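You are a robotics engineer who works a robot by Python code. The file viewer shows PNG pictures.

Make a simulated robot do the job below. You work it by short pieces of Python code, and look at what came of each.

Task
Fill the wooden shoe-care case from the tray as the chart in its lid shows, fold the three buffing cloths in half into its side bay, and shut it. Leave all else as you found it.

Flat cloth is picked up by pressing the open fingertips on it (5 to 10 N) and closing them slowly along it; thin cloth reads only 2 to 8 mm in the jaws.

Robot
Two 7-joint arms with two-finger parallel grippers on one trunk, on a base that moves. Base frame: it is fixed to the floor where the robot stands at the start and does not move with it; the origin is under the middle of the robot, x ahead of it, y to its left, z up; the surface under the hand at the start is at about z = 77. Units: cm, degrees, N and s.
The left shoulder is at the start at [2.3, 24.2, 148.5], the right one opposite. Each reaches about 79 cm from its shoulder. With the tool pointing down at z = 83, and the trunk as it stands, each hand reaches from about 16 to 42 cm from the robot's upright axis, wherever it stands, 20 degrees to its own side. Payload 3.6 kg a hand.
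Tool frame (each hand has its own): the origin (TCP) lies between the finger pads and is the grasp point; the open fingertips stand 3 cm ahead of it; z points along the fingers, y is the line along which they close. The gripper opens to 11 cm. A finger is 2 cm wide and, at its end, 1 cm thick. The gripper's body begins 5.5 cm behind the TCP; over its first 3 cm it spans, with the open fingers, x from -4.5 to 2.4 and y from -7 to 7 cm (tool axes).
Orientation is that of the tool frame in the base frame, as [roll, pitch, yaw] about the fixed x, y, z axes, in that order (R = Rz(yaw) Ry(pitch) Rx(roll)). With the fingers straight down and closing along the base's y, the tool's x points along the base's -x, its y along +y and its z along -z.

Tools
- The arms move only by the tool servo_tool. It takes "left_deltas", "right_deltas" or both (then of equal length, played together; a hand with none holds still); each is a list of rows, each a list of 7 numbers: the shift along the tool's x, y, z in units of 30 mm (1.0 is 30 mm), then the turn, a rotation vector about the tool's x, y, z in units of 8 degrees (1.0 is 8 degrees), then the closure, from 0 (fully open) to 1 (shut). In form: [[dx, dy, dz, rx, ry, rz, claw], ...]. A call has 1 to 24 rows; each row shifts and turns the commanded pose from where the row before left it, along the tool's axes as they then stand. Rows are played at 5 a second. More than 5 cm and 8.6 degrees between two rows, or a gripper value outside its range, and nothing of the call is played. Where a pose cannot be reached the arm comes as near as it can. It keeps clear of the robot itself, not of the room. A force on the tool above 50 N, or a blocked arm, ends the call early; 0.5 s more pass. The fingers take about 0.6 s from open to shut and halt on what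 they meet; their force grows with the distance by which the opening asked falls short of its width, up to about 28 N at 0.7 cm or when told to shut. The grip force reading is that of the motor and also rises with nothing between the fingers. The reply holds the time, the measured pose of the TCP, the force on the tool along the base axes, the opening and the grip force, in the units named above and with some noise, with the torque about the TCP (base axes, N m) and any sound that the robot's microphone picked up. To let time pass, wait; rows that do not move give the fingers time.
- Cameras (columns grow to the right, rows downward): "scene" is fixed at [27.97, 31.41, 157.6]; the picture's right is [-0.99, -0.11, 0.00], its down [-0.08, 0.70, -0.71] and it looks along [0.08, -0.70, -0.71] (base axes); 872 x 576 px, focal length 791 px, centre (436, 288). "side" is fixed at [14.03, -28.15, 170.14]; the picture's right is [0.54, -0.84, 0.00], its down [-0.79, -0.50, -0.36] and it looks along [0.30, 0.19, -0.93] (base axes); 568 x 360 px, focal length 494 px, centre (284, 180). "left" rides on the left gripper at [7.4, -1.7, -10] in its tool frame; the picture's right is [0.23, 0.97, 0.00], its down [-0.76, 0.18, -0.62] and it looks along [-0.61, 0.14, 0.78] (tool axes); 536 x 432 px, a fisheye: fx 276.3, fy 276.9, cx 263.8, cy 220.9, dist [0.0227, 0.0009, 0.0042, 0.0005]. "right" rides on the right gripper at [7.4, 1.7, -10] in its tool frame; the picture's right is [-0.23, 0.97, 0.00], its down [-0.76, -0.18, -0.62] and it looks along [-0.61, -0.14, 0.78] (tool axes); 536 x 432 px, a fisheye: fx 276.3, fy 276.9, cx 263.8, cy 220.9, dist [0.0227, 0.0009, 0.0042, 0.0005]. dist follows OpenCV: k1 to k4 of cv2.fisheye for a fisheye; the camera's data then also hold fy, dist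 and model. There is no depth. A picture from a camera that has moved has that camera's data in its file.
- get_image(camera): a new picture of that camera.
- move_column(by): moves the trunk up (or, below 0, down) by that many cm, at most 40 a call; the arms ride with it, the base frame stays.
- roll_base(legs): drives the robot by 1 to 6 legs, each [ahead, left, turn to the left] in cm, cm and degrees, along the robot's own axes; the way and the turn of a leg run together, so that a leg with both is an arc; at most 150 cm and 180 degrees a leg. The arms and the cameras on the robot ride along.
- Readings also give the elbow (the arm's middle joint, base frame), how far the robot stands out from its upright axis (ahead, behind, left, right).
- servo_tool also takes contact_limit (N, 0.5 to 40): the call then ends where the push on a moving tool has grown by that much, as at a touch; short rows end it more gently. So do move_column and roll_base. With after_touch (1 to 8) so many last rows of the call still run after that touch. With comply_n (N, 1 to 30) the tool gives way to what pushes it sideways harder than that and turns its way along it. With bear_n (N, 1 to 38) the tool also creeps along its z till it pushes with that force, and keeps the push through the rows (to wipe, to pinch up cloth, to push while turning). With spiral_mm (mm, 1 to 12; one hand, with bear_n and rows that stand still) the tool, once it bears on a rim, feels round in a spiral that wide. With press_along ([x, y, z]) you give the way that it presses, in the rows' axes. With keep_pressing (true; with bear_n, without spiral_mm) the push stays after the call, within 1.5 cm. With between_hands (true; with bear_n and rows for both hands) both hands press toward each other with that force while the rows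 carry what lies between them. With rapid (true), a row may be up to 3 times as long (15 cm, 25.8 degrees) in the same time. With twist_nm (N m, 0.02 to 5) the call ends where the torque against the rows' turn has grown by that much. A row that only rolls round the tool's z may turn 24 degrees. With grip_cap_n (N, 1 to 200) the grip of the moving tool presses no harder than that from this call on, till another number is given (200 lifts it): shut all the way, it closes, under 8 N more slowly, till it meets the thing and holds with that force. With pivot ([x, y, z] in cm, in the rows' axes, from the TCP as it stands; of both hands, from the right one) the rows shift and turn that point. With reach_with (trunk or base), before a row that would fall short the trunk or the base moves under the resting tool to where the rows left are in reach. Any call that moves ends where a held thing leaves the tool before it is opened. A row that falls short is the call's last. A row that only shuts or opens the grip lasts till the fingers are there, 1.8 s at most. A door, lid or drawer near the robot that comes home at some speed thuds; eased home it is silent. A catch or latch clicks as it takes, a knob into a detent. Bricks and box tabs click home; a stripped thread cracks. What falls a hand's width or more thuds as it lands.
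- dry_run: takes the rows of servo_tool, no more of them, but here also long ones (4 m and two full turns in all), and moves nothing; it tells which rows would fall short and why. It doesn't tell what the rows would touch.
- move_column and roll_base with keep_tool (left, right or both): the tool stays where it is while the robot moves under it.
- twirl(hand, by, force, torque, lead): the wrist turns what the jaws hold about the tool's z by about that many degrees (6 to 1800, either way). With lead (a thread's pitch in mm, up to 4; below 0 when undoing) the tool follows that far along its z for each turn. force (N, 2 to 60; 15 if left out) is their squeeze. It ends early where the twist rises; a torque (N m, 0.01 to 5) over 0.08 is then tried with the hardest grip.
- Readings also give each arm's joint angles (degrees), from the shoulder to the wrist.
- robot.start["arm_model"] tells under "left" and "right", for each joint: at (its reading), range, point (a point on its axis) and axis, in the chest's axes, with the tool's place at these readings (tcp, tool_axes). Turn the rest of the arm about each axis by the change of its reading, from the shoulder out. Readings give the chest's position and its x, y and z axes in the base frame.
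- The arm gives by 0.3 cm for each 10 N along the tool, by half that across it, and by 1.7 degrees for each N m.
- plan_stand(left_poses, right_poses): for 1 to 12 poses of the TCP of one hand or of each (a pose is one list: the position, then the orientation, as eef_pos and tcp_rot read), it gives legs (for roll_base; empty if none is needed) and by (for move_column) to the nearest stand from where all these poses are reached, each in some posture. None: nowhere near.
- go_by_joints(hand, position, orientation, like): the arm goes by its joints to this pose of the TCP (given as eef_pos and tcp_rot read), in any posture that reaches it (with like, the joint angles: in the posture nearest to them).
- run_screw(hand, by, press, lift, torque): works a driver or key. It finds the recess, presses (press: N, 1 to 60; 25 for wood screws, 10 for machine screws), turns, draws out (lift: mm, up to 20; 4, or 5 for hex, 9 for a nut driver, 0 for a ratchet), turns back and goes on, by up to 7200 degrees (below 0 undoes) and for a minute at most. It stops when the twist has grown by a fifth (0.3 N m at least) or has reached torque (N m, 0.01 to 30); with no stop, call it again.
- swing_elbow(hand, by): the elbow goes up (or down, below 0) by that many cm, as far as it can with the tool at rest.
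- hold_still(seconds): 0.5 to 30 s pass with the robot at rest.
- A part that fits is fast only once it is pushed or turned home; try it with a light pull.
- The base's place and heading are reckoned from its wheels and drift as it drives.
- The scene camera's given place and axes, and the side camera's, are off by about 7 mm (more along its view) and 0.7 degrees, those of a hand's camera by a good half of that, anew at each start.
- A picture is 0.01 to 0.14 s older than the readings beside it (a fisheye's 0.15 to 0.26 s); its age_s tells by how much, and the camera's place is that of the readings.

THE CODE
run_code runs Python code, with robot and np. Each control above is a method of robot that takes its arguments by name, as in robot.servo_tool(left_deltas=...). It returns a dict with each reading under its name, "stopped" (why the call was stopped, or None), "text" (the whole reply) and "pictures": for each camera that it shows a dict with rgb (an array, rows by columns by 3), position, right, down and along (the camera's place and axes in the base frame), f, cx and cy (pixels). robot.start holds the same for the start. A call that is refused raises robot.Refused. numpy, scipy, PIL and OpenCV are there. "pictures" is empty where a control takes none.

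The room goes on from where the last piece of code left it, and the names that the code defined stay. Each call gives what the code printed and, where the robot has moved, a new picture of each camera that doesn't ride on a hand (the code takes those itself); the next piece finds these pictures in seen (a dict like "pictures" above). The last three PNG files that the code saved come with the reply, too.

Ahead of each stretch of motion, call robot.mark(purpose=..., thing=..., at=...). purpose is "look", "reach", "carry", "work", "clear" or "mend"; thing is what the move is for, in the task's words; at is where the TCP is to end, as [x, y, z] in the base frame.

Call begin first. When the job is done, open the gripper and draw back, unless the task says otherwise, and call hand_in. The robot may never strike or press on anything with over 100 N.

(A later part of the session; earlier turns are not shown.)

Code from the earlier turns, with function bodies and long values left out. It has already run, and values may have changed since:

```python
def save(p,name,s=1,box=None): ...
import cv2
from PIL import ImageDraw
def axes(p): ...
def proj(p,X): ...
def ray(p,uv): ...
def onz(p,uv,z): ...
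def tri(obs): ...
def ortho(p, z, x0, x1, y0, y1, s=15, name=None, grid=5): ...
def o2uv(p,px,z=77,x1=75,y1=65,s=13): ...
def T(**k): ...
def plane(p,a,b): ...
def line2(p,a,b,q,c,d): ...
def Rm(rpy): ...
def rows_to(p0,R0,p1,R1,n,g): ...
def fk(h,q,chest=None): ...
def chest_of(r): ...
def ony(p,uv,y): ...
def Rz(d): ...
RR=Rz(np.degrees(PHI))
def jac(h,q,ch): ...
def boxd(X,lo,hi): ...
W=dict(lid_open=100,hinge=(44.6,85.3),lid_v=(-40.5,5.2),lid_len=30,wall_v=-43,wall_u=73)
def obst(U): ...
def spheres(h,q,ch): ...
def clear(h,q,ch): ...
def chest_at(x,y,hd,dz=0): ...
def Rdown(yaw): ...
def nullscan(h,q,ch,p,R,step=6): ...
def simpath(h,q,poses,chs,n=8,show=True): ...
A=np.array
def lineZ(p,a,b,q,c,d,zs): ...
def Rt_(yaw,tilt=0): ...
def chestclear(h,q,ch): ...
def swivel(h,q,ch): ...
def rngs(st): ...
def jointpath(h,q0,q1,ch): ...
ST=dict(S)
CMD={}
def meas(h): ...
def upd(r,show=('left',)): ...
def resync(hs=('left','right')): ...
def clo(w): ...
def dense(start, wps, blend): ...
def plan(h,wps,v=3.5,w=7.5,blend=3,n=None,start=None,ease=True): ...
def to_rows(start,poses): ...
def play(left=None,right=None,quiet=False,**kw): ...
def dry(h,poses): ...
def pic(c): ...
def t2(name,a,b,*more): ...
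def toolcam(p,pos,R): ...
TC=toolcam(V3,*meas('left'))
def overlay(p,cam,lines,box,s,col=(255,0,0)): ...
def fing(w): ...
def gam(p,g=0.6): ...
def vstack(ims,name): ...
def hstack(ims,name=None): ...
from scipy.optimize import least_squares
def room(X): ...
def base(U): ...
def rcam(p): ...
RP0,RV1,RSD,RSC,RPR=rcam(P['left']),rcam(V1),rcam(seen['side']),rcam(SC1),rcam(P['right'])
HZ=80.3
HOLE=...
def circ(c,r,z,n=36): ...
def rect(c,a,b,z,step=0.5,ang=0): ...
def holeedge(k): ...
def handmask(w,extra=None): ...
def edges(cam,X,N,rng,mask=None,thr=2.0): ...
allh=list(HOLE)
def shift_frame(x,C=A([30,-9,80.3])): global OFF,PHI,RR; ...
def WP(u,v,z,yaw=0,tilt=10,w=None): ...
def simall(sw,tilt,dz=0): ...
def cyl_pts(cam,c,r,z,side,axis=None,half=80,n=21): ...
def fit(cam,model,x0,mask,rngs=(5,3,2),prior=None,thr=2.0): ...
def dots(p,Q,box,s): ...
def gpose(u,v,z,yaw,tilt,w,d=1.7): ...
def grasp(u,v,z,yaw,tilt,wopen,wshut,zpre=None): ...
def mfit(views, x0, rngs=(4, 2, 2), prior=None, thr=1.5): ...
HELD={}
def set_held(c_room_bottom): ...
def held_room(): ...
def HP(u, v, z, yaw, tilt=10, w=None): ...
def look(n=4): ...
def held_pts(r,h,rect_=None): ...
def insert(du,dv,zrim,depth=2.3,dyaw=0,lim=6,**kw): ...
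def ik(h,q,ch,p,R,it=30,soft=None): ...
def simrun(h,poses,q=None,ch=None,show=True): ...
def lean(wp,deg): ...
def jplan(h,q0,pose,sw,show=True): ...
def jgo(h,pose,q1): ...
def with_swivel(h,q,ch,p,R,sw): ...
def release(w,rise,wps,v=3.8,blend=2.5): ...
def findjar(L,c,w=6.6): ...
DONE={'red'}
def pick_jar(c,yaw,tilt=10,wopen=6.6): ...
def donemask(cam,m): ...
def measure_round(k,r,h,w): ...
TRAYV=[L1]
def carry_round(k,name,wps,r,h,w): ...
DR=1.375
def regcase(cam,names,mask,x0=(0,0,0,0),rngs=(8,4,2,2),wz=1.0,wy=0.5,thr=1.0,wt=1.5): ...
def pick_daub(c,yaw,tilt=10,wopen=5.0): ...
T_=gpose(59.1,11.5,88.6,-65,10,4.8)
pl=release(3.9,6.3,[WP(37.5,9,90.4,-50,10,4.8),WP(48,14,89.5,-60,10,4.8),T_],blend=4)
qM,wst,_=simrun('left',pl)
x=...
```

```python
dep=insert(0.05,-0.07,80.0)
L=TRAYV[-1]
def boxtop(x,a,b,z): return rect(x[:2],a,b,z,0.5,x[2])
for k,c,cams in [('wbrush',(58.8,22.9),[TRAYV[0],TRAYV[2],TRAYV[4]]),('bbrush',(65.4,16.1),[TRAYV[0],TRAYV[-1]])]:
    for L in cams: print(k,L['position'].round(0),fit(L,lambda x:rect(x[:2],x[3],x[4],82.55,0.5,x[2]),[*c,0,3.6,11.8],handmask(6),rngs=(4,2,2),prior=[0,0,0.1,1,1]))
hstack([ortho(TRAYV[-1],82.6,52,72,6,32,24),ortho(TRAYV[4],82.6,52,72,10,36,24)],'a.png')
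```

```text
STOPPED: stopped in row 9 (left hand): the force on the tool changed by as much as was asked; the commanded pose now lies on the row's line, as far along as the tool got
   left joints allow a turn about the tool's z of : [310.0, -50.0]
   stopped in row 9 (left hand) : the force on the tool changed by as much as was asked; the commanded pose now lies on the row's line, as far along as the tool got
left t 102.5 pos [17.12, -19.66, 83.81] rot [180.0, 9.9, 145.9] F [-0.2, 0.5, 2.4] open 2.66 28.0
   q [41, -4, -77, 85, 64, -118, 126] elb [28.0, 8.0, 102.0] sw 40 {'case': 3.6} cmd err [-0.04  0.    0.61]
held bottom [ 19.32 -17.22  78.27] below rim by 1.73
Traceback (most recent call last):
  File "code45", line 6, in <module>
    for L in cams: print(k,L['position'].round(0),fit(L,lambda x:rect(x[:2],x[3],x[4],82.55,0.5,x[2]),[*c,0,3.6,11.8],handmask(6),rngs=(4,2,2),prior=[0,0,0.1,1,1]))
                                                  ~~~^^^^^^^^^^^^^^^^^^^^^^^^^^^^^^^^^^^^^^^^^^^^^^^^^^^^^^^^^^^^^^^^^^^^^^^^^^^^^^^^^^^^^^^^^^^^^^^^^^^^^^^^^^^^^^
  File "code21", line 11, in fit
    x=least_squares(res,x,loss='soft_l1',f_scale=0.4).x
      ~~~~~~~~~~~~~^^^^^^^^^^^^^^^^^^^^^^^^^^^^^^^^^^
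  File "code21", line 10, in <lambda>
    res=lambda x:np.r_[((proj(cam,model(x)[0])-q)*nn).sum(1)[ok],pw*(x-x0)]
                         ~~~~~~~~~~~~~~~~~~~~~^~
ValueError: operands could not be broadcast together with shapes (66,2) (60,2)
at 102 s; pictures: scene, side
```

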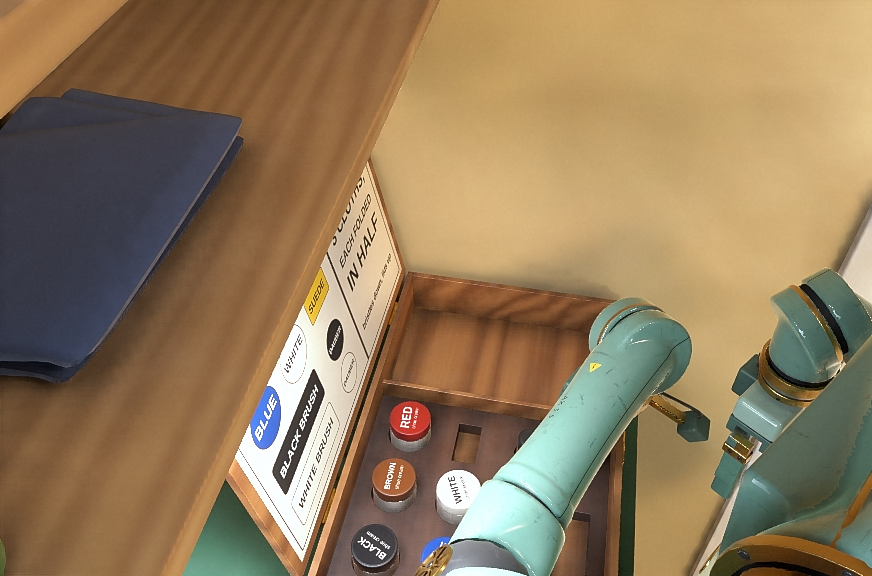

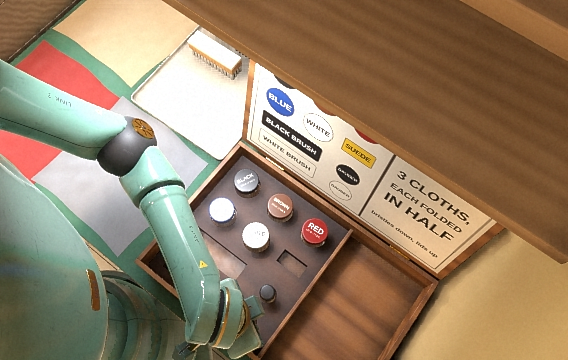

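```python
resync(('left',)); DONE.add('wdaub')
def rect(c,a,b,z,step=0.5,ang=0,n=None):
    X=[];N=[]; na,nb=n or (int((a-0.6)/step)+1,int((b-0.6)/step)+1)
    for s in(1,-1):
        for t in np.linspace(-b/2+0.3,b/2-0.3,nb): X.append((s*a/2,t,0));N.append((s,0,0))
        for t in np.linspace(-a/2+0.3,a/2-0.3,na): X.append((t,s*b/2,0));N.append((0,s,0))
    Rr=Rz(ang); return A(X)@Rr.T+[c[0],c[1],z],A(N,float)@Rr.T
for k,c,cams in [('wbrush',(58.8,22.9),[TRAYV[0],TRAYV[2],TRAYV[4]]),('bbrush',(65.4,16.1),[TRAYV[0],TRAYV[-1]])]:
    for L in cams: print(k,L['position'].round(0),fit(L,lambda x:rect(x[:2],x[3],x[4],82.55,0.5,x[2],(7,23)),[*c,0,3.6,11.8],handmask(6),rngs=(4,2,2),prior=[0,0,0.1,1,1]))
# case walls from the fixed cameras, each first registered on the holes
def aligned(cam,x0,mask=None):
    x,n,e=regcase(cam,allh,mask,x0=x0,rngs=(4,2,2),wt=0.3,wz=0.1,wy=0.1); print('reg',x,n,e)
    Rr=Rm([x[4],x[5],x[3]]); C=A([30,-9,HZ]); q=dict(cam); q['position']=(cam['position']-C-x[:3])@Rr+C
    for k in('right','down','along'): q[k]=cam[k]@Rr
    return q
ASD=aligned(RSD,(-.7,.2,.5,0)); AP0=aligned(RP0,(0,0,0,0),handmask(11)); AV1=aligned(RV1,(0,0,0,0),handmask(6.9))
hstack([ortho(gam(ASD),85,12,48,-42,8,15,grid=5),ortho(gam(AP0),85,12,48,-42,8,15,grid=5)],'a.png')
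for nm,pt in dict(step_in=(352/4+80,(866-680)/4+130),step_out=(300/4+80,(868-680)/4+130)).items():
    d=ray(TC,pt); print(nm,(TC['position']+d*(1-TC['position'][0])/d[0]).round(2))
for nm,pt in dict(tip_in=(475/4+80,(775-680)/4+130),tip_out=(415/4+80,(765-680)/4+130),r_tip_in=(1008/4+80,(885-680)/4+130),r_step_out=(1168/4+80,(1035-680)/4+130),r_step_in=(1120/4+80,(1020-680)/4+130)).items():
    d=ray(TC,pt); print(nm,(TC['position']+d*(1-TC['position'][0])/d[0]).round(2))
```

```text
wbrush [48. 20. 97.] (array([58.655, 22.95 ,  0.954,  3.831, 11.804]), 46, 0.12)
wbrush [43. 20. 97.] (array([58.761, 22.913,  0.767,  3.63 , 11.987]), 39, 0.04)
wbrush [43. 30. 97.] (array([58.403, 23.06 ,  0.531,  3.587, 11.8  ]), 41, 0.2)
bbrush [48. 20. 97.] (array([65.267, 16.141,  0.801,  3.961, 11.915]), 57, 0.01)
bbrush [54. 19. 97.] (array([65.539, 16.051,  0.219,  3.818, 11.817]), 46, 0.11)
reg [-0.72  0.18  0.6   0.21  1.32  1.44] 388 0.25
reg [ 0.2  -0.01  0.11 -0.08 -0.47  0.51] 354 0.2
reg [ 0.02 -0.02 -0.07 -0.08  0.3   0.02] 298 0.25
step_in [ 1.   -4.43  0.04]
step_out [ 1.   -4.95 -0.18]
tip_in [ 1.   -3.59  2.65]
tip_out [ 1.   -4.37  2.65]
r_tip_in [1.   3.54 2.64]
r_step_out [ 1.    5.05 -0.17]
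r_step_in [ 1.    4.41 -0.07]
at 102 s; pictures: a.png
```

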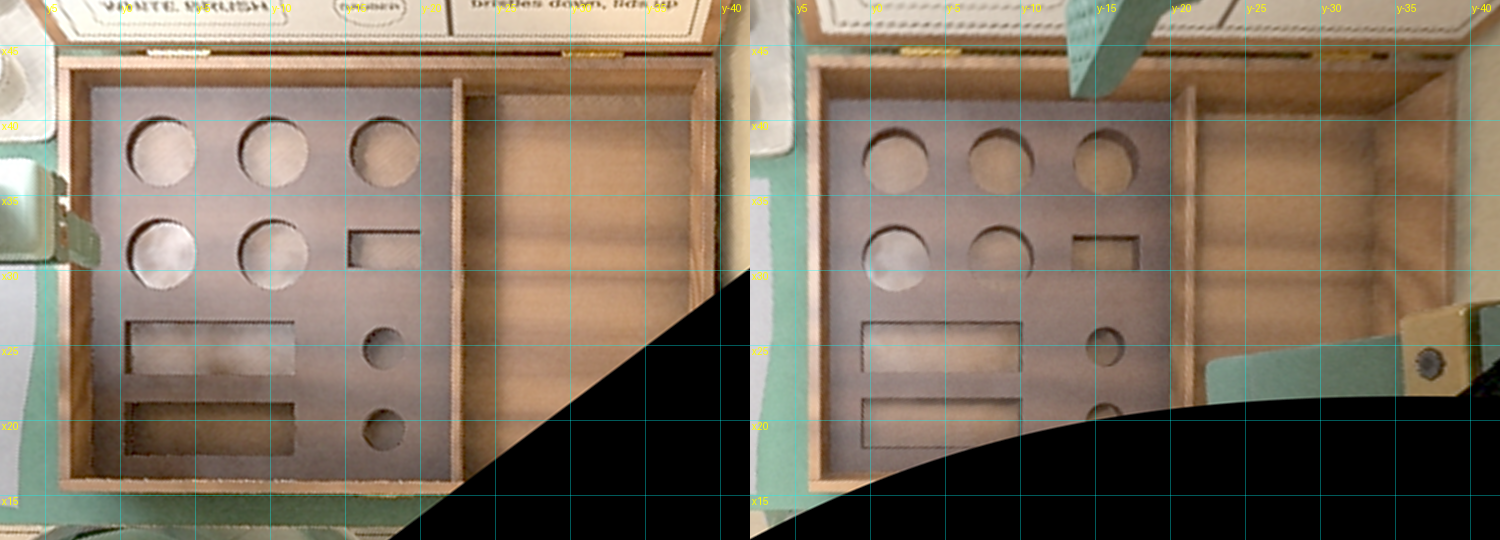

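```python
W.update(lid_v=(-39.6,4.1))
T_=gpose(58.7,22.95,88.6,-89.3,10,5.4)
pl=release(3.5,6.4,[WP(38.5,7,90.4,-65,10,5.4),WP(50,15,89.5,-82,10,5.4),T_],blend=4)
qM,wst,_=simrun('left',pl)
def findbox(L,c,a,b,w,z=82.55,rngs=(7,3,2),pz=4,mask=None):
    x,n,e=fit(L,lambda x:rect(x[:2],a,b,x[3],0.5,x[2],(9,25)),[*c,z],handmask(w) if mask is None else mask,rngs=rngs,prior=[0,0,0.1,pz]); print('box',x,n,e); return x,n,e
if wst['lid']>1.5 and wst['shelf']>3:
    robot.mark(purpose='reach',thing='white brush',at=base([58.7,23.2,83.7]).tolist())
    play(left=pl)
    L1=look(); TRAYV.append(L1)
    x,n,e=findbox(L1,(58.7,22.95,0.7),3.6,11.8,5.4)
    dots(L1,fit.q,(60,0,500,290),2).save('a.png')
```

```text
sim left 20 rows q [30, 71, -43, 88, 102, -78, -21] elb [42.0, 40.0, 116.0] sw 90 e0.0 {'shelf': 5.4, 'lid': 2.4, 'case': 3.5, 'chest': 4.0}
   left joints allow a turn about the tool's z of : [150.0, -190.0]
left t 107.0 pos [60.16, 16.91, 88.73] rot [180.0, 10.2, 85.6] F [-0.3, -0.1, 0.3] open 5.48 0.0
   q [27, 72, -40, 89, 102, -78, -21] elb [42.0, 41.0, 116.0] sw 90 {'shelf': 5.5} cmd err [-0.22  0.32  0.13]
box [58.959 23.04   0.926 82.307] 68 0.24
at 107 s; pictures: scene, side, a.png
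```

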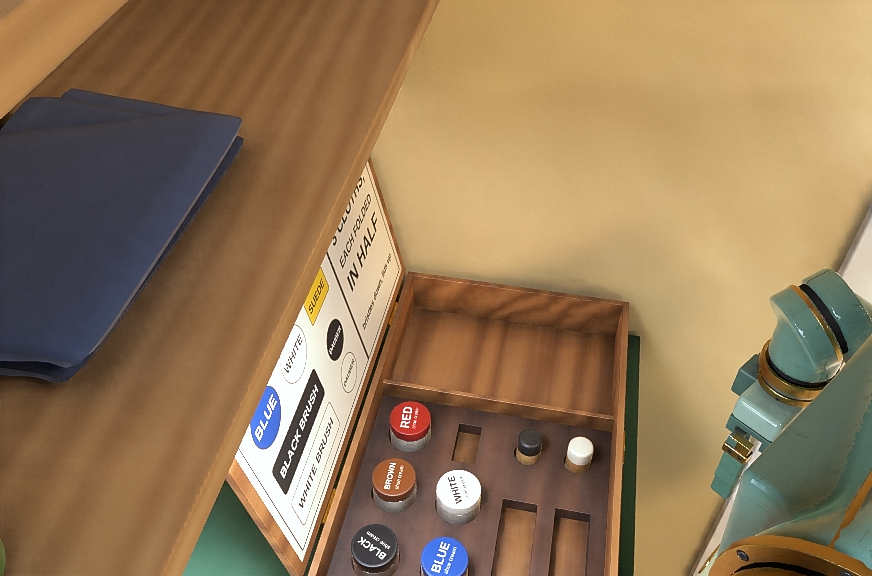

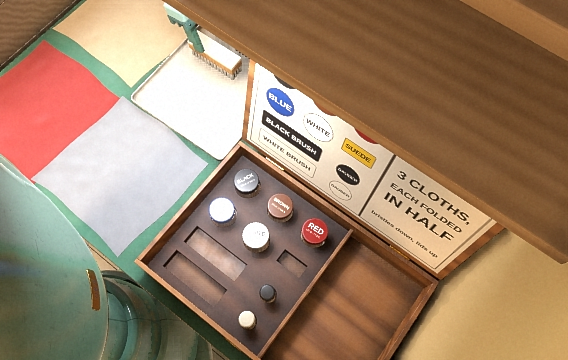

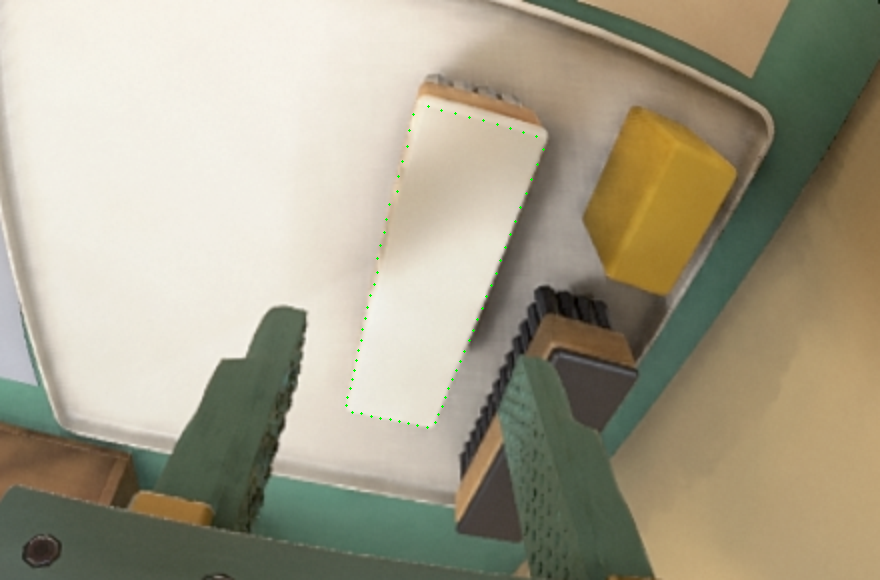

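```python
resync(('left',))
def set_held_box(x,h):
    p,R=meas('left'); HELD['b']=R.T@(base([x[0],x[1],x[3]-h])-p); HELD['R']=R.T@RR@Rz(x[2])
def boxedges(cam,c,ang,a,b,ztop,h):
    # top outline, without the edge that faces the camera
    X,N=rect(c,a,b,ztop,0.5,ang,(9,25)); return X,N
grasp(x[0],x[1],83.9,-90+x[2],10,5.4,2.3)
G=look(); xg,n,e=findbox(G,x[:3],3.6,11.8,3.55,z=82.4,rngs=(4,2,2),pz=8)
set_held_box(xg,4.7); print(HELD['b'].round(2))
imG=dots(G,fit.q,(120,0,420,290),2)
def HPbox(u,v,z,ang,w=None):
    R=RR@Rz(ang)@HELD['R'].T; return (base([u,v,z])-R@HELD['b'],R,CMD['left'][2] if w is None else clo(w))
if 3.2<ST['left_opening']<3.8:
    hu,hv=HOLE['wbrush']
    wps=[HPbox(58.8,23,83.5,0.9),HPbox(48,16,86,0),HPbox(36,9,87,0),HPbox(hu+0.5,hv,86.8,0),HPbox(hu-0.25,hv,81.4,-0.2)]
    pl=plan('left',wps,v=3.6,blend=3); q,wst,e=simrun('left',pl)
    if wst['lid']>1.3 and wst['shelf']>3 and e<0.2:
        robot.mark(purpose='carry',thing='white brush',at=(wps[-1][0]-[0,0,3.2]).tolist())
        play(left=pl); H=look()
        hstack([imG,overlay(gam(H,0.7),H,[],(60,0,500,290),2)],'a.png')
```

```text
left_mean force : [-0.09, -0.08, 0.23]
   right_mean force : [0.04, 0.11, 0.24]
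   left joints allow a turn about the tool's z of : [140.0, -200.0]
left t 109.4 pos [60.71, 16.61, 83.94] rot [-180.0, 9.7, 84.9] F [0.0, 0.0, 0.2] open 3.54 27.4
   q [27, 65, -41, 81, 97, -75, -26] elb [42.0, 39.0, 113.0] sw 88 {} cmd err [ 0.07 -0.05  0.04]
box [58.892 23.212  0.273 82.607] 42 0.5
[ 0.94 -0.13  5.96]
sim left 18 rows q [35, 21, -76, 121, 72, -120, 72] elb [35.0, 19.0, 101.0] sw 44 e0.0 {'shelf': 4.8, 'lid': 4.1, 'chest': 3.7}
   left joints allow a turn about the tool's z of : [260.0, -130.0]
left t 113.5 pos [18.49, -7.19, 87.2] rot [-179.9, 9.6, 84.1] F [-0.3, 0.0, 0.0] open 3.54 27.9
   q [35, 21, -76, 121, 72, -120, 72] elb [35.0, 19.0, 101.0] sw 44 {} cmd err [-0.17  0.22 -0.23]
at 113 s; pictures: scene, side, a.png
```

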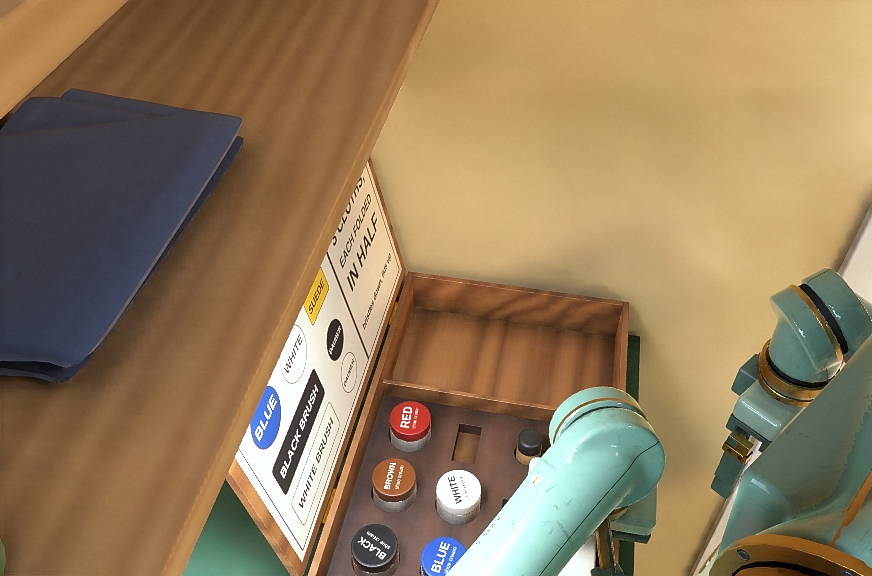

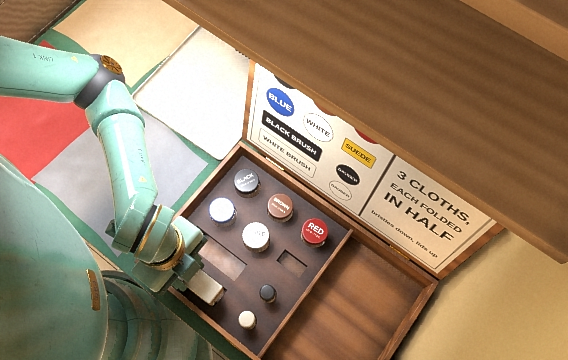

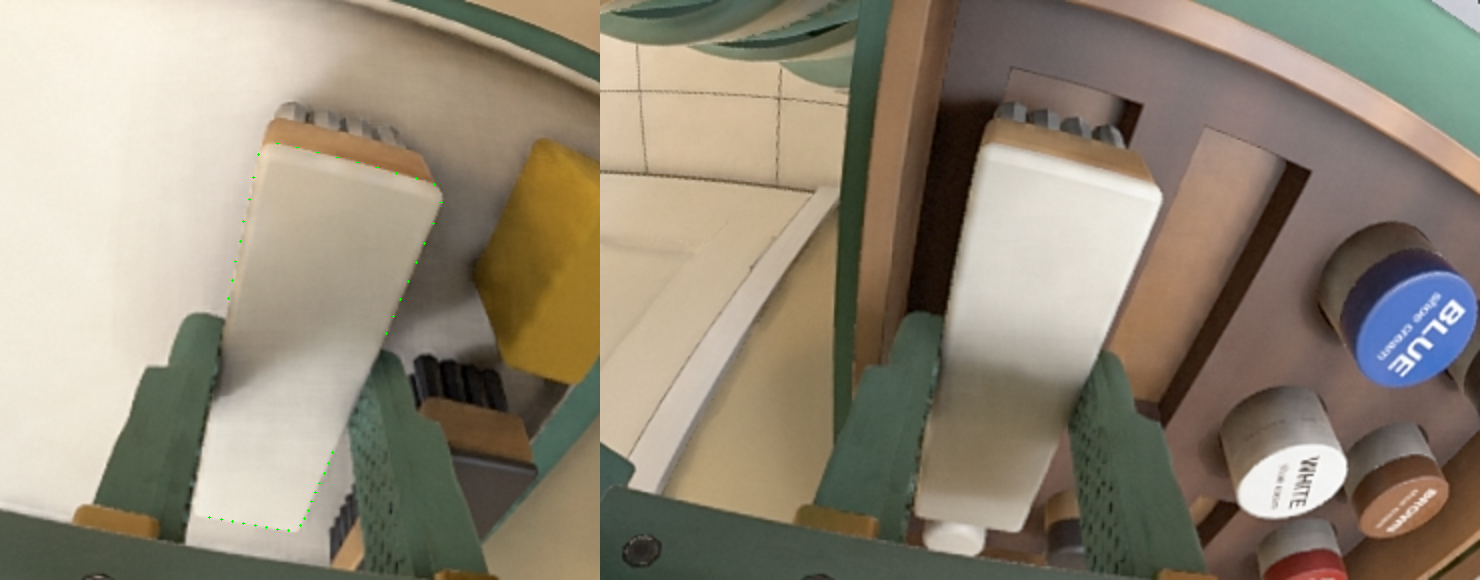

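```python
def boxlines(c,ang,a,b,zs):
    Rr=Rz(ang); return [A([(a/2,b/2,0),(a/2,-b/2,0),(-a/2,-b/2,0),(-a/2,b/2,0),(a/2,b/2,0)])@Rr.T+[c[0],c[1],z] for z in zs]
def wallmask(cam,m):
    m=m.copy()
    for lo,hi in [((15.1,-39.6),(16.1,4.1)),((15.1,3.3),(44.3,4.1))]:
        for s in np.linspace(0,1,21)[:-1]:
            ax=1 if hi[1]-lo[1]>5 else 0; l=list(lo);h=list(hi); l[ax]=lo[ax]+s*(hi[ax]-lo[ax]); h[ax]=l[ax]+0.05*(hi[ax]-lo[ax])
            X=A([(u,v,z) for u in(l[0]-.4,h[0]) for v in(l[1],h[1]) for z in(80.3,85.2)])
            if ((X-cam['position'])@cam['along']).min()>1: cv2.fillConvexPoly(m,cv2.convexHull(proj(cam,X).round().astype(np.int32)),1)
    return m
def measure_box(k,H,a,b_,w):
    mk=wallmask(H,donemask(H,handmask(w,held_pts(0,4.75,(a+0.2,b_+0.2)))))
    x,n,e=regcase(H,[j for j in allh if j not in DONE],mk,x0=(-.25,0,-.2,0),wz=3,wt=3); hc=regcase.f([*HOLE[k],HZ]); Q=list(regcase.q)
    b,Rb=held_room(); ang=np.degrees(np.arctan2(Rb[1,0],Rb[0,0]))
    j,n2,e2=fit(H,lambda y:rect(y[:2],y[4],y[5],y[3],0.5,y[2],(9,25)),[b[0],b[1],ang,b[2]+4.6,a,b_],handmask(w),rngs=(4,2,2),prior=[0,0,0.1,5,5,30]); Q+=list(fit.q)
    print('reg',x,n,e,'slot',hc.round(2),'| held',b.round(2),round(ang,2),Rb[:,2].round(3),'fit',j,n2,e2)
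    return x,hc,j,Q
xr,hc,j,Q=measure_box('wbrush',H,3.6,11.8,3.55)
im=overlay(gam(H,0.7),H,boxlines(j[:2],j[2],j[4],j[5],[j[3],j[3]-2.3,j[3]-4.6])+boxlines(hc,xr[3],3.8,11.95,[hc[2]]),(190,10,440,280),4)
d=ImageDraw.Draw(im)
for x_,y_ in (A(Q)+0.5-(190,10))*4: d.ellipse([x_-1.5,y_-1.5,x_+1.5,y_+1.5],fill=(0,255,0))
im.save('a.png')
```

```text
reg [-0.21  0.42 -0.33 -0.49  0.04  0.02] 41 0.05 slot [19.53 -4.37 79.97] | held [19.24 -4.67 81.17] -0.54 [ 0.002 -0.002  1.   ] fit [ 1.9282e+01 -4.6430e+00 -7.3000e-02  8.5982e+01  3.5290e+00  1.1802e+01] 38 0.02
at 113 s; pictures: a.png
```

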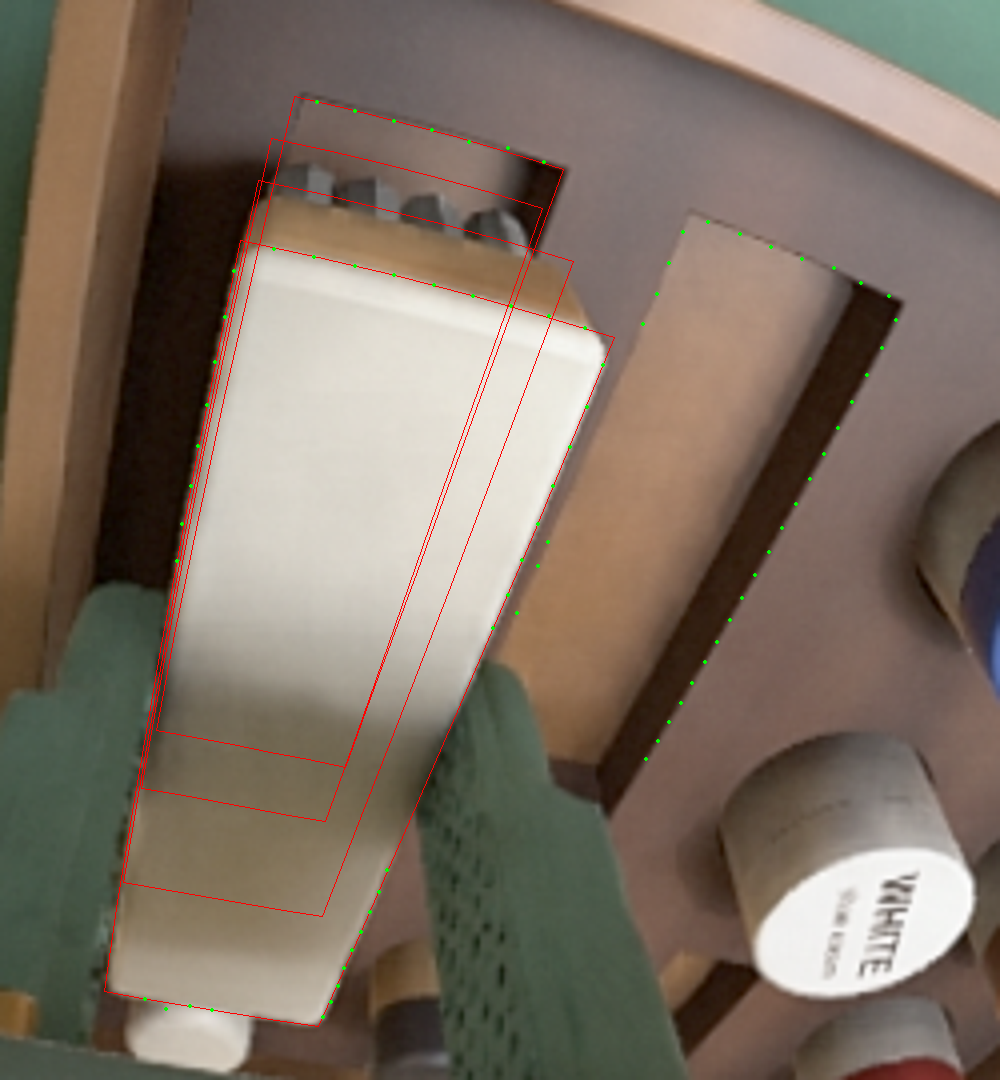

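```python
resync(('left',))
dep=insert(0.24,0.3,80.0,dyaw=-0.35)
H2=look(); overlay(gam(H2,0.7),H2,[],(150,10,440,280),2).save('a.png')
```

```text
STOPPED: stopped in row 9 (left hand): the force on the tool changed by as much as was asked; the commanded pose now lies on the row's line, as far along as the tool got
   left joints allow a turn about the tool's z of : [280.0, -140.0]
   stopped in row 9 (left hand) : the force on the tool changed by as much as was asked; the commanded pose now lies on the row's line, as far along as the tool got
left t 116.1 pos [18.81, -6.91, 84.11] rot [179.6, 9.7, 83.8] F [-0.1, 0.4, 2.1] open 3.54 28.6
   q [33, 22, -77, 117, 64, -112, 66] elb [34.0, 21.0, 100.0] sw 44 {'case': 3.8} cmd err [0.05 0.01 0.43]
held bottom [19.59 -4.37 78.08] below rim by 1.92
at 116 s; pictures: scene, side, a.png
```

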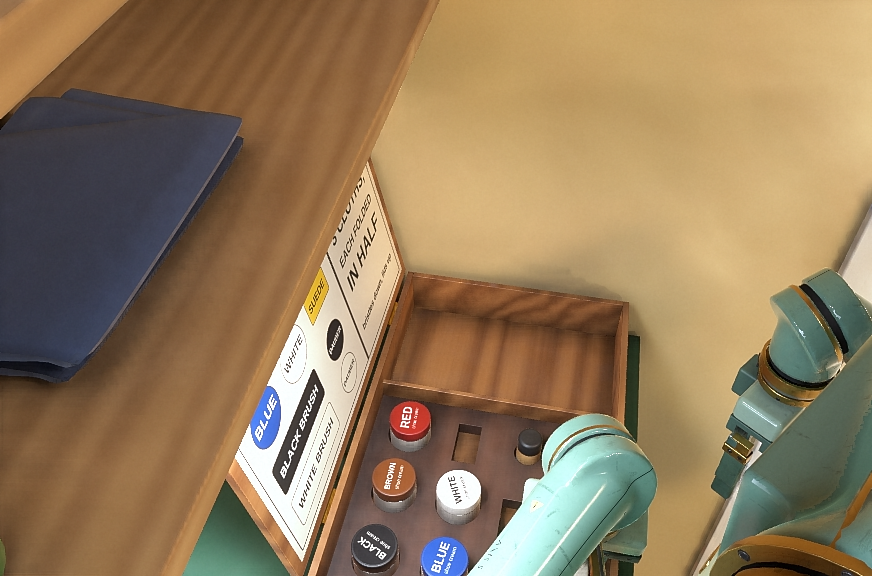

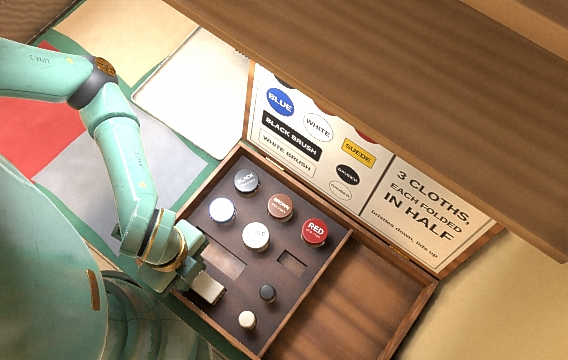

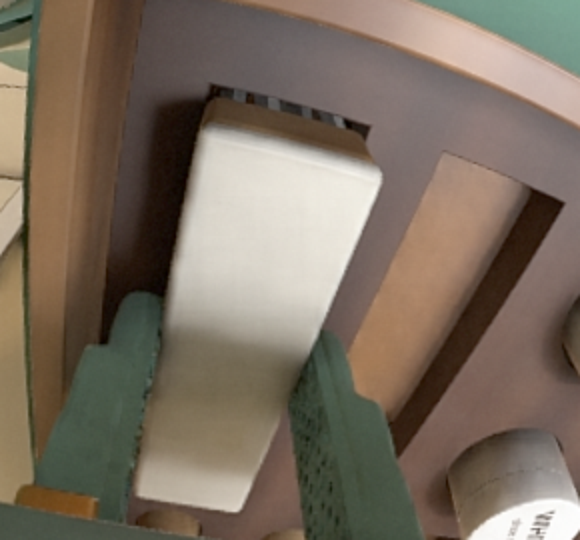

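```python
resync(('left',)); DONE.add('wbrush')
L=TRAYV[-1]
print('table far edge',[onz(L,A(uv)/2+(60,0),77.4).round(1) for uv in [(612,452),(700,335),(800,195),(875,85)]])
T_=gpose(65.5,16.1,88.6,-89.3,10,5.4)
pl=release(4.05,6.2,[WP(38.5,9.5,90.4,-89,10,5.4),WP(50,14,89.5,-89,10,5.4),T_],blend=4)
qM,wst,e=simrun('left',pl)
if wst['lid']>1.5 and wst['shelf']>3 and e<0.2:
    robot.mark(purpose='reach',thing='black brush',at=base([65.5,16.4,83.9]).tolist())
    play(left=pl)
    L1=look(); TRAYV.append(L1)
    x,n,e=findbox(L1,(65.5,16.1,0.7),3.6,11.8,5.4)
    dots(gam(L1,0.8),fit.q,(100,0,500,290),2).save('a.png')
```

```text
table far edge [array([72.5, 13.1, 77.4]), array([72.6, 21.9, 77.4]), array([73. , 30. , 77.4]), array([73.4, 35.7, 77.4])]
sim left 19 rows q [47, 52, -44, 64, 98, -91, -25] elb [45.0, 31.0, 112.0] sw 71 e0.0 {'lid': 2.8, 'wallB': 1.8, 'case': 3.8, 'chest': 3.6}
   left joints allow a turn about the tool's z of : [140.0, -200.0]
left t 120.6 pos [66.45, 9.0, 88.5] rot [-179.5, 9.9, 85.1] F [0.1, -0.2, 0.1] open 5.43 0.0
   q [48, 52, -45, 64, 99, -91, -24] elb [45.0, 30.0, 112.0] sw 72 {'wallB': 1.8} cmd err [-0.01 -0.1  -0.1 ]
box [65.538 16.182  0.93  82.575] 68 0.24
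at 121 s; pictures: scene, side, a.png
```

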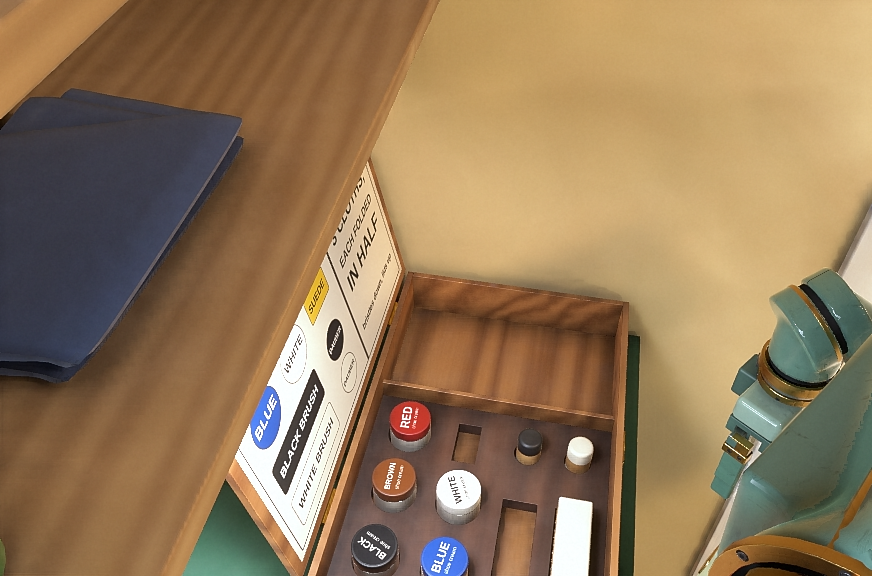

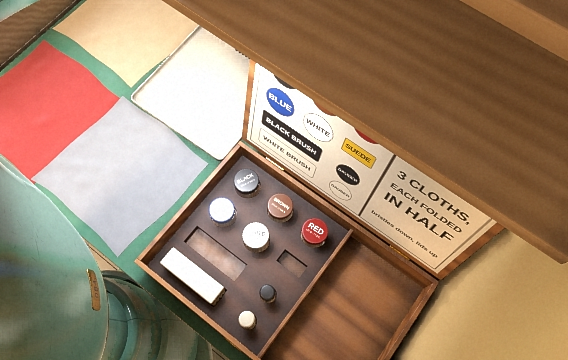

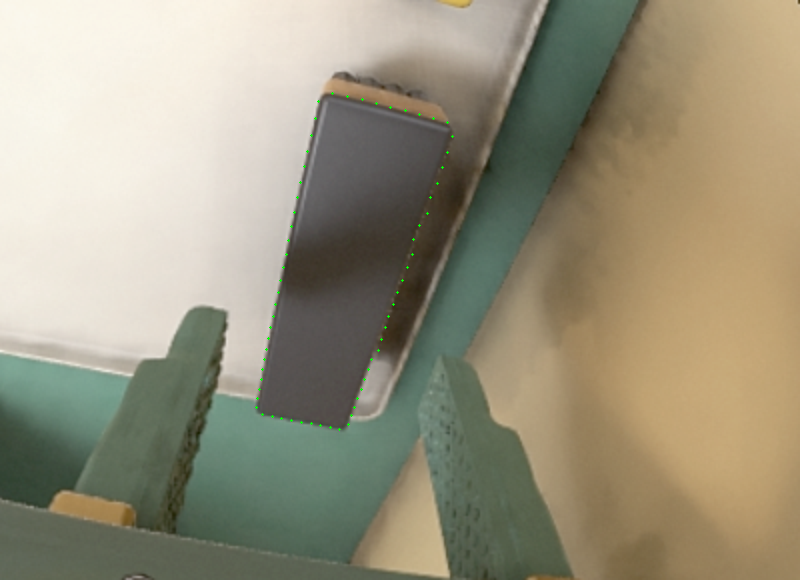

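```python
resync(('left',)); W['wall_u']=73
grasp(x[0],x[1],83.9,-90+0.7,10,5.3,2.3)
G=look(); xg,n,e=findbox(G,x[:3],3.55,11.8,3.55,z=82.55,rngs=(4,2,2),pz=8)
set_held_box(xg,4.7); print(HELD['b'].round(2))
if 3.2<ST['left_opening']<3.8:
    hu,hv=HOLE['bbrush']
    wps=[HPbox(65,16.2,81.5,0.7),HPbox(50,14.5,85.5,0),HPbox(36.5,9,87,0),HPbox(hu+0.3,hv+0.3,86.8,0),HPbox(hu-0.15,hv+0.4,81.5,-0.3)]
    pl=plan('left',wps,v=3.6,blend=3); q,wst,e=simrun('left',pl)
    if wst['lid']>1.3 and wst['shelf']>3 and e<0.2:
        robot.mark(purpose='carry',thing='black brush',at=(wps[-1][0]-[0,0,3.2]).tolist())
        play(left=pl); H=look()
        xr,hc,j,Q=measure_box('bbrush',H,3.55,11.8,3.55)
        im=overlay(gam(H,0.7),H,boxlines(j[:2],j[2],j[4],j[5],[j[3]])+boxlines(hc,xr[3],3.8,11.95,[hc[2]]),(150,10,450,280),3)
        d=ImageDraw.Draw(im)
        for x_,y_ in (A(Q)+0.5-(150,10))*3: d.ellipse([x_-1.5,y_-1.5,x_+1.5,y_+1.5],fill=(0,255,0))
        im.save('a.png')
```

```text
left_mean force : [0.05, -0.02, 0.3]
   right_mean force : [-0.09, 0.27, 0.12]
   left joints allow a turn about the tool's z of : [140.0, -200.0]
left t 123.1 pos [66.59, 9.19, 83.86] rot [-180.0, 9.7, 85.1] F [0.0, 0.0, 0.4] open 3.54 28.0
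   q [46, 48, -44, 56, 94, -84, -32] elb [44.0, 29.0, 111.0] sw 71 {'wallB': 0.4} cmd err [ 0.08  0.01 -0.04]
box [65.507 16.296  0.486 82.595] 35 0.05
[ 0.81 -0.11  5.91]
sim left 17 rows q [38, 27, -71, 119, 74, -114, 62] elb [38.0, 21.0, 102.0] sw 51 e0.0 {'shelf': 5.9, 'lid': 3.3, 'wallB': 0.7}
   left joints allow a turn about the tool's z of : [240.0, -140.0]
left t 127.0 pos [24.51, -7.32, 87.15] rot [179.6, 9.7, 84.3] F [0.4, -0.2, -0.7] open 3.54 28.1
   q [38, 27, -72, 119, 73, -113, 62] elb [38.0, 21.0, 103.0] sw 51 {} cmd err [-0.    0.16 -0.31]
reg [-0.23  1.87  0.16 -0.08  0.01  0.  ] 7 0.11 slot [25.23 -3.   80.46] | held [25.32 -4.33 81.18] -0.25 [-0.007 -0.     1.   ] fit [25.275 -4.288 -0.111 85.901  3.559 11.801] 38 0.04
at 127 s; pictures: scene, side, a.png
```

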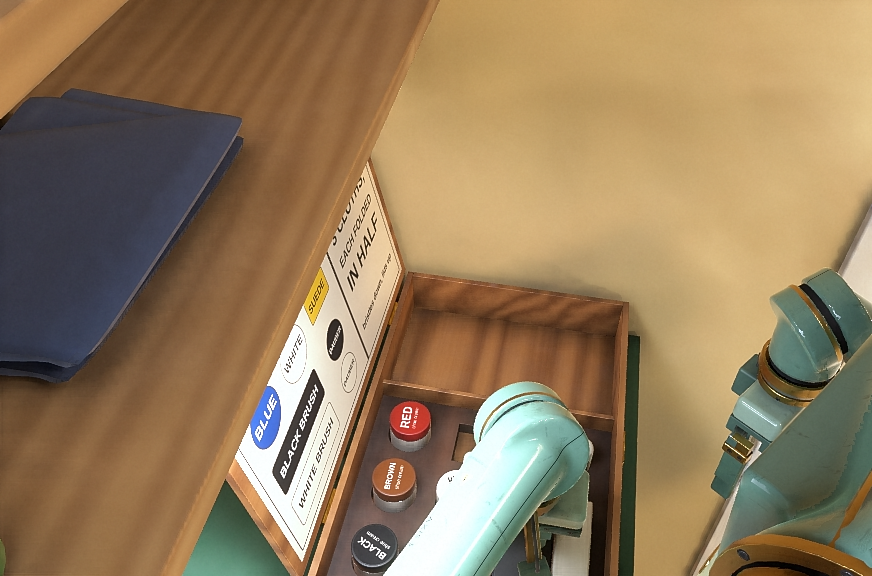

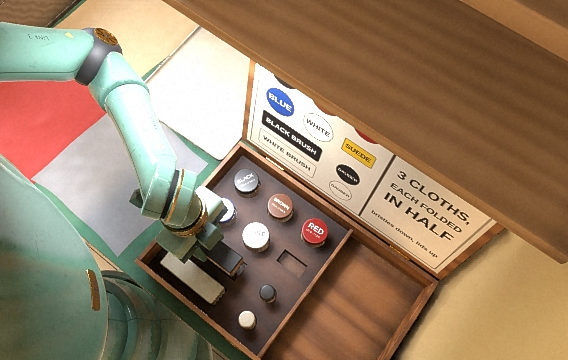

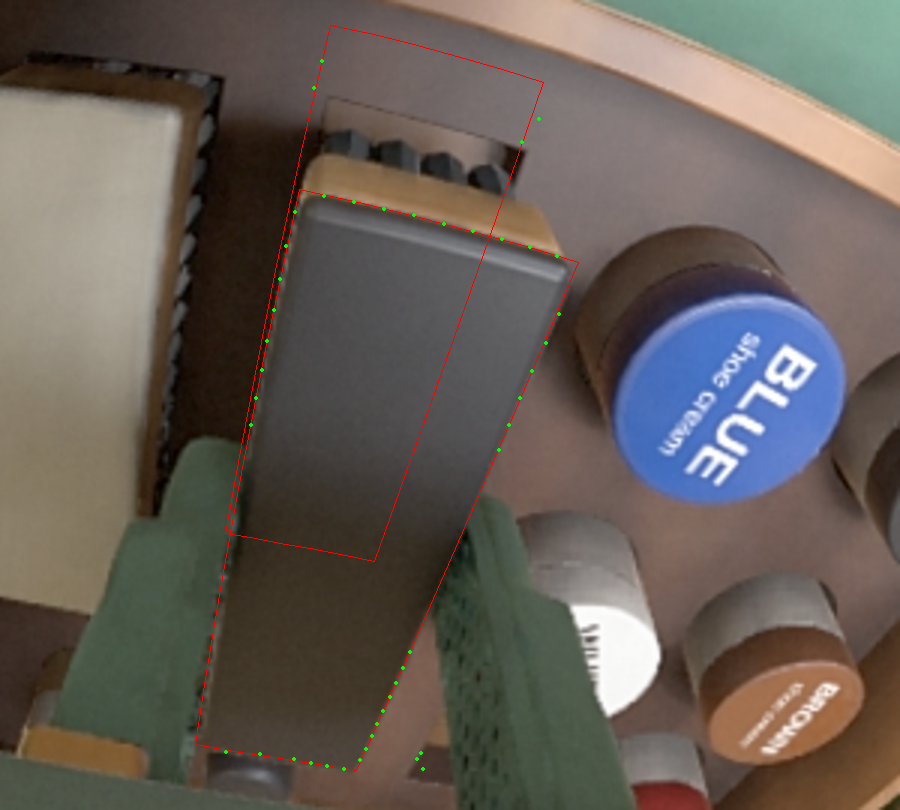

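```python
def px(x,y,o,s): return (x/s+o[0]-0.5,y/s+o[1]-0.5)
for p_ in [(330,97),(526,152),(223,77),(30,52)]: print(onz(H,px(*p_,(150,10),3),80.0).round(2))
print(H['position'].round(2))
ortho(gam(H,0.6),80.0,16,30,-4,4,70,'a.png',grid=1)
```

```text
[23.62  1.6  80.  ]
[27.36  1.53 80.  ]
[21.65  1.59 80.  ]
[17.99  1.62 80.  ]
[23.6   4.85 95.76]
at 127 s; pictures: a.png
```

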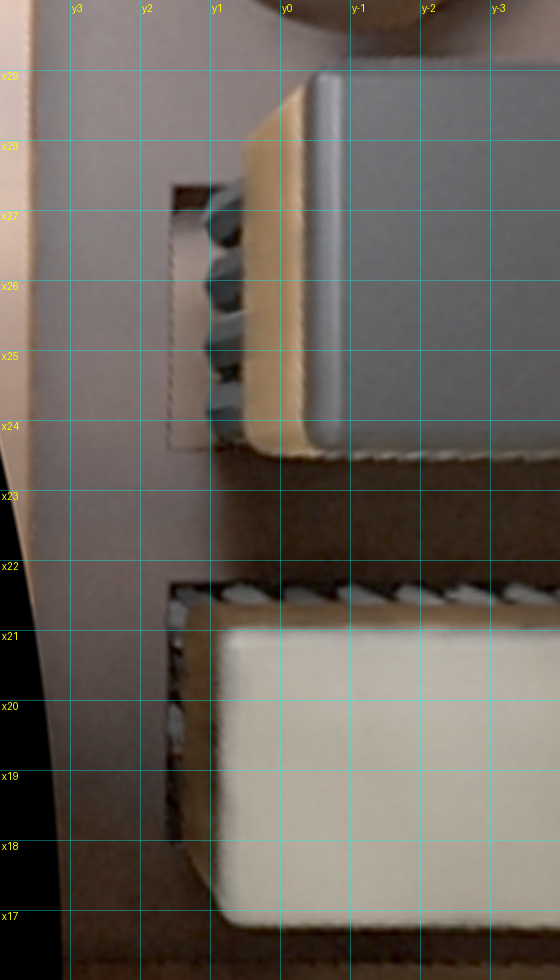

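```python
resync(('left',))
dep=insert(0.2,-0.1,80.0,dyaw=-0.1)
L=TRAYV[-2]
print(fit(L,lambda x:rect(x[:2],x[3],x[4],82.55,0.5,x[2],(7,11)),[65.6,27.4,0.7,2.5,4.9],None,rngs=(6,3,2),prior=[0,0,0.1,1,1]))
hstack([ortho(L,82.55,60,71,22,33,40,grid=1),ortho(TRAYV[4],82.55,60,71,22,33,40,grid=1)],'a.png')
```

```text
STOPPED: stopped in row 9 (left hand): the force on the tool changed by as much as was asked; the commanded pose now lies on the row's line, as far along as the tool got
   left joints allow a turn about the tool's z of : [260.0, -150.0]
   stopped in row 9 (left hand) : the force on the tool changed by as much as was asked; the commanded pose now lies on the row's line, as far along as the tool got
left t 129.5 pos [24.69, -7.42, 84.12] rot [179.5, 9.7, 84.3] F [-0.5, 0.0, -0.3] open 3.54 28.3
   q [36, 27, -72, 115, 67, -107, 56] elb [37.0, 22.0, 102.0] sw 51 {'case': 3.9} cmd err [-0.01  0.02  0.5 ]
held bottom [25.52 -4.41 78.15] below rim by 1.85
(array([65.496, 27.532,  0.523,  2.662,  5.268]), 32, 0.18)
at 129 s; pictures: scene, side, a.png
```

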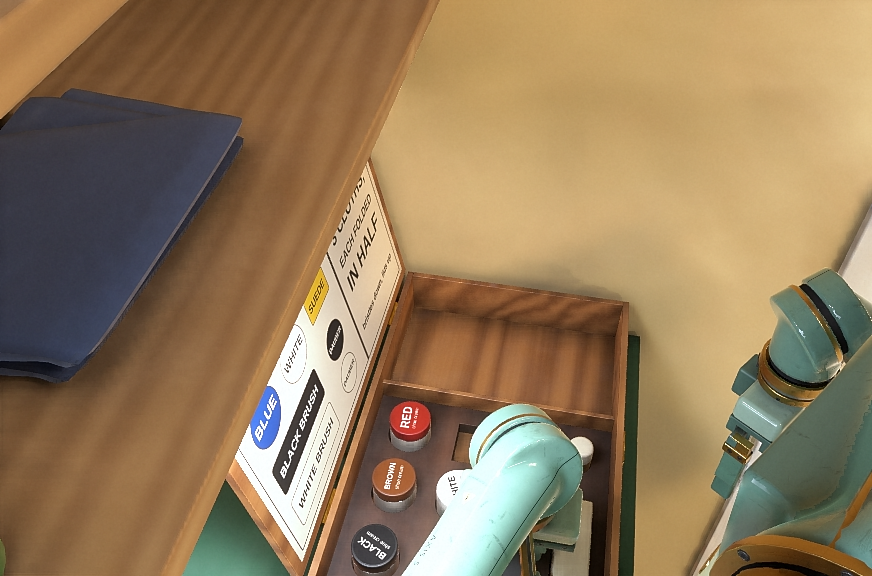

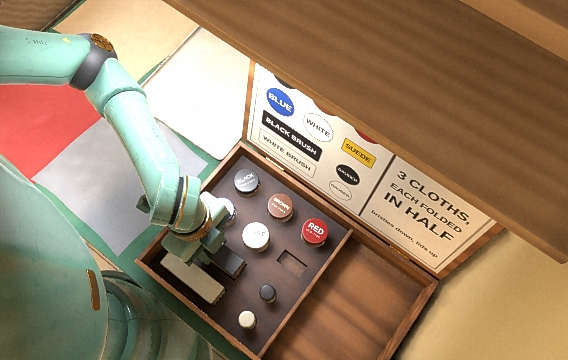

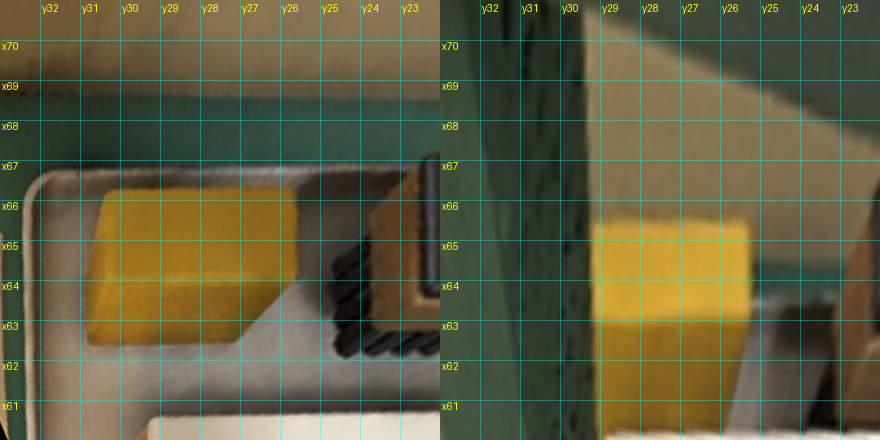

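```python
resync(('left',)); DONE.add('bbrush')
T_=gpose(65.3,27.8,88.6,0.7,10,6.8)
pl=release(4.05,6.2,[WP(38.5,9,90.4,-60,10,5.5),WP(52,16,89.5,-25,10,6.8),T_],blend=4)
qM,wst,e=simrun('left',pl)
if wst['lid']>1.5 and wst['shelf']>3 and e<0.2:
    robot.mark(purpose='reach',thing='suede block',at=base([65,27.8,83.6]).tolist())
    play(left=pl)
    L1=look(); TRAYV.append(L1)
    x,n,e=findbox(L1,(65.3,27.8,0.7),2.5,4.9,6.8,z=82.45)
    dots(gam(L1,0.8),fit.q,(150,40,400,260),3).save('a.png')
```

```text
sim left 19 rows q [33, 68, -42, 79, 88, -80, 67] elb [43.0, 39.0, 115.0] sw 87 e0.0 {'shelf': 5.8, 'lid': 2.7, 'wallB': 4.2, 'case': 3.8}
   left joints allow a turn about the tool's z of : [230.0, -100.0]
left t 134.0 pos [67.29, 20.27, 88.44] rot [-180.0, 9.7, 174.6] F [-0.1, -0.3, 0.3] open 6.67 0.0
   q [35, 68, -44, 78, 89, -80, 66] elb [43.0, 39.0, 116.0] sw 88 {'shelf': 5.8, 'wallB': 4.1} cmd err [ 0.18 -0.22 -0.16]
box [64.036 27.53   0.995 84.312] 68 0.21
at 134 s; pictures: scene, side, a.png
```

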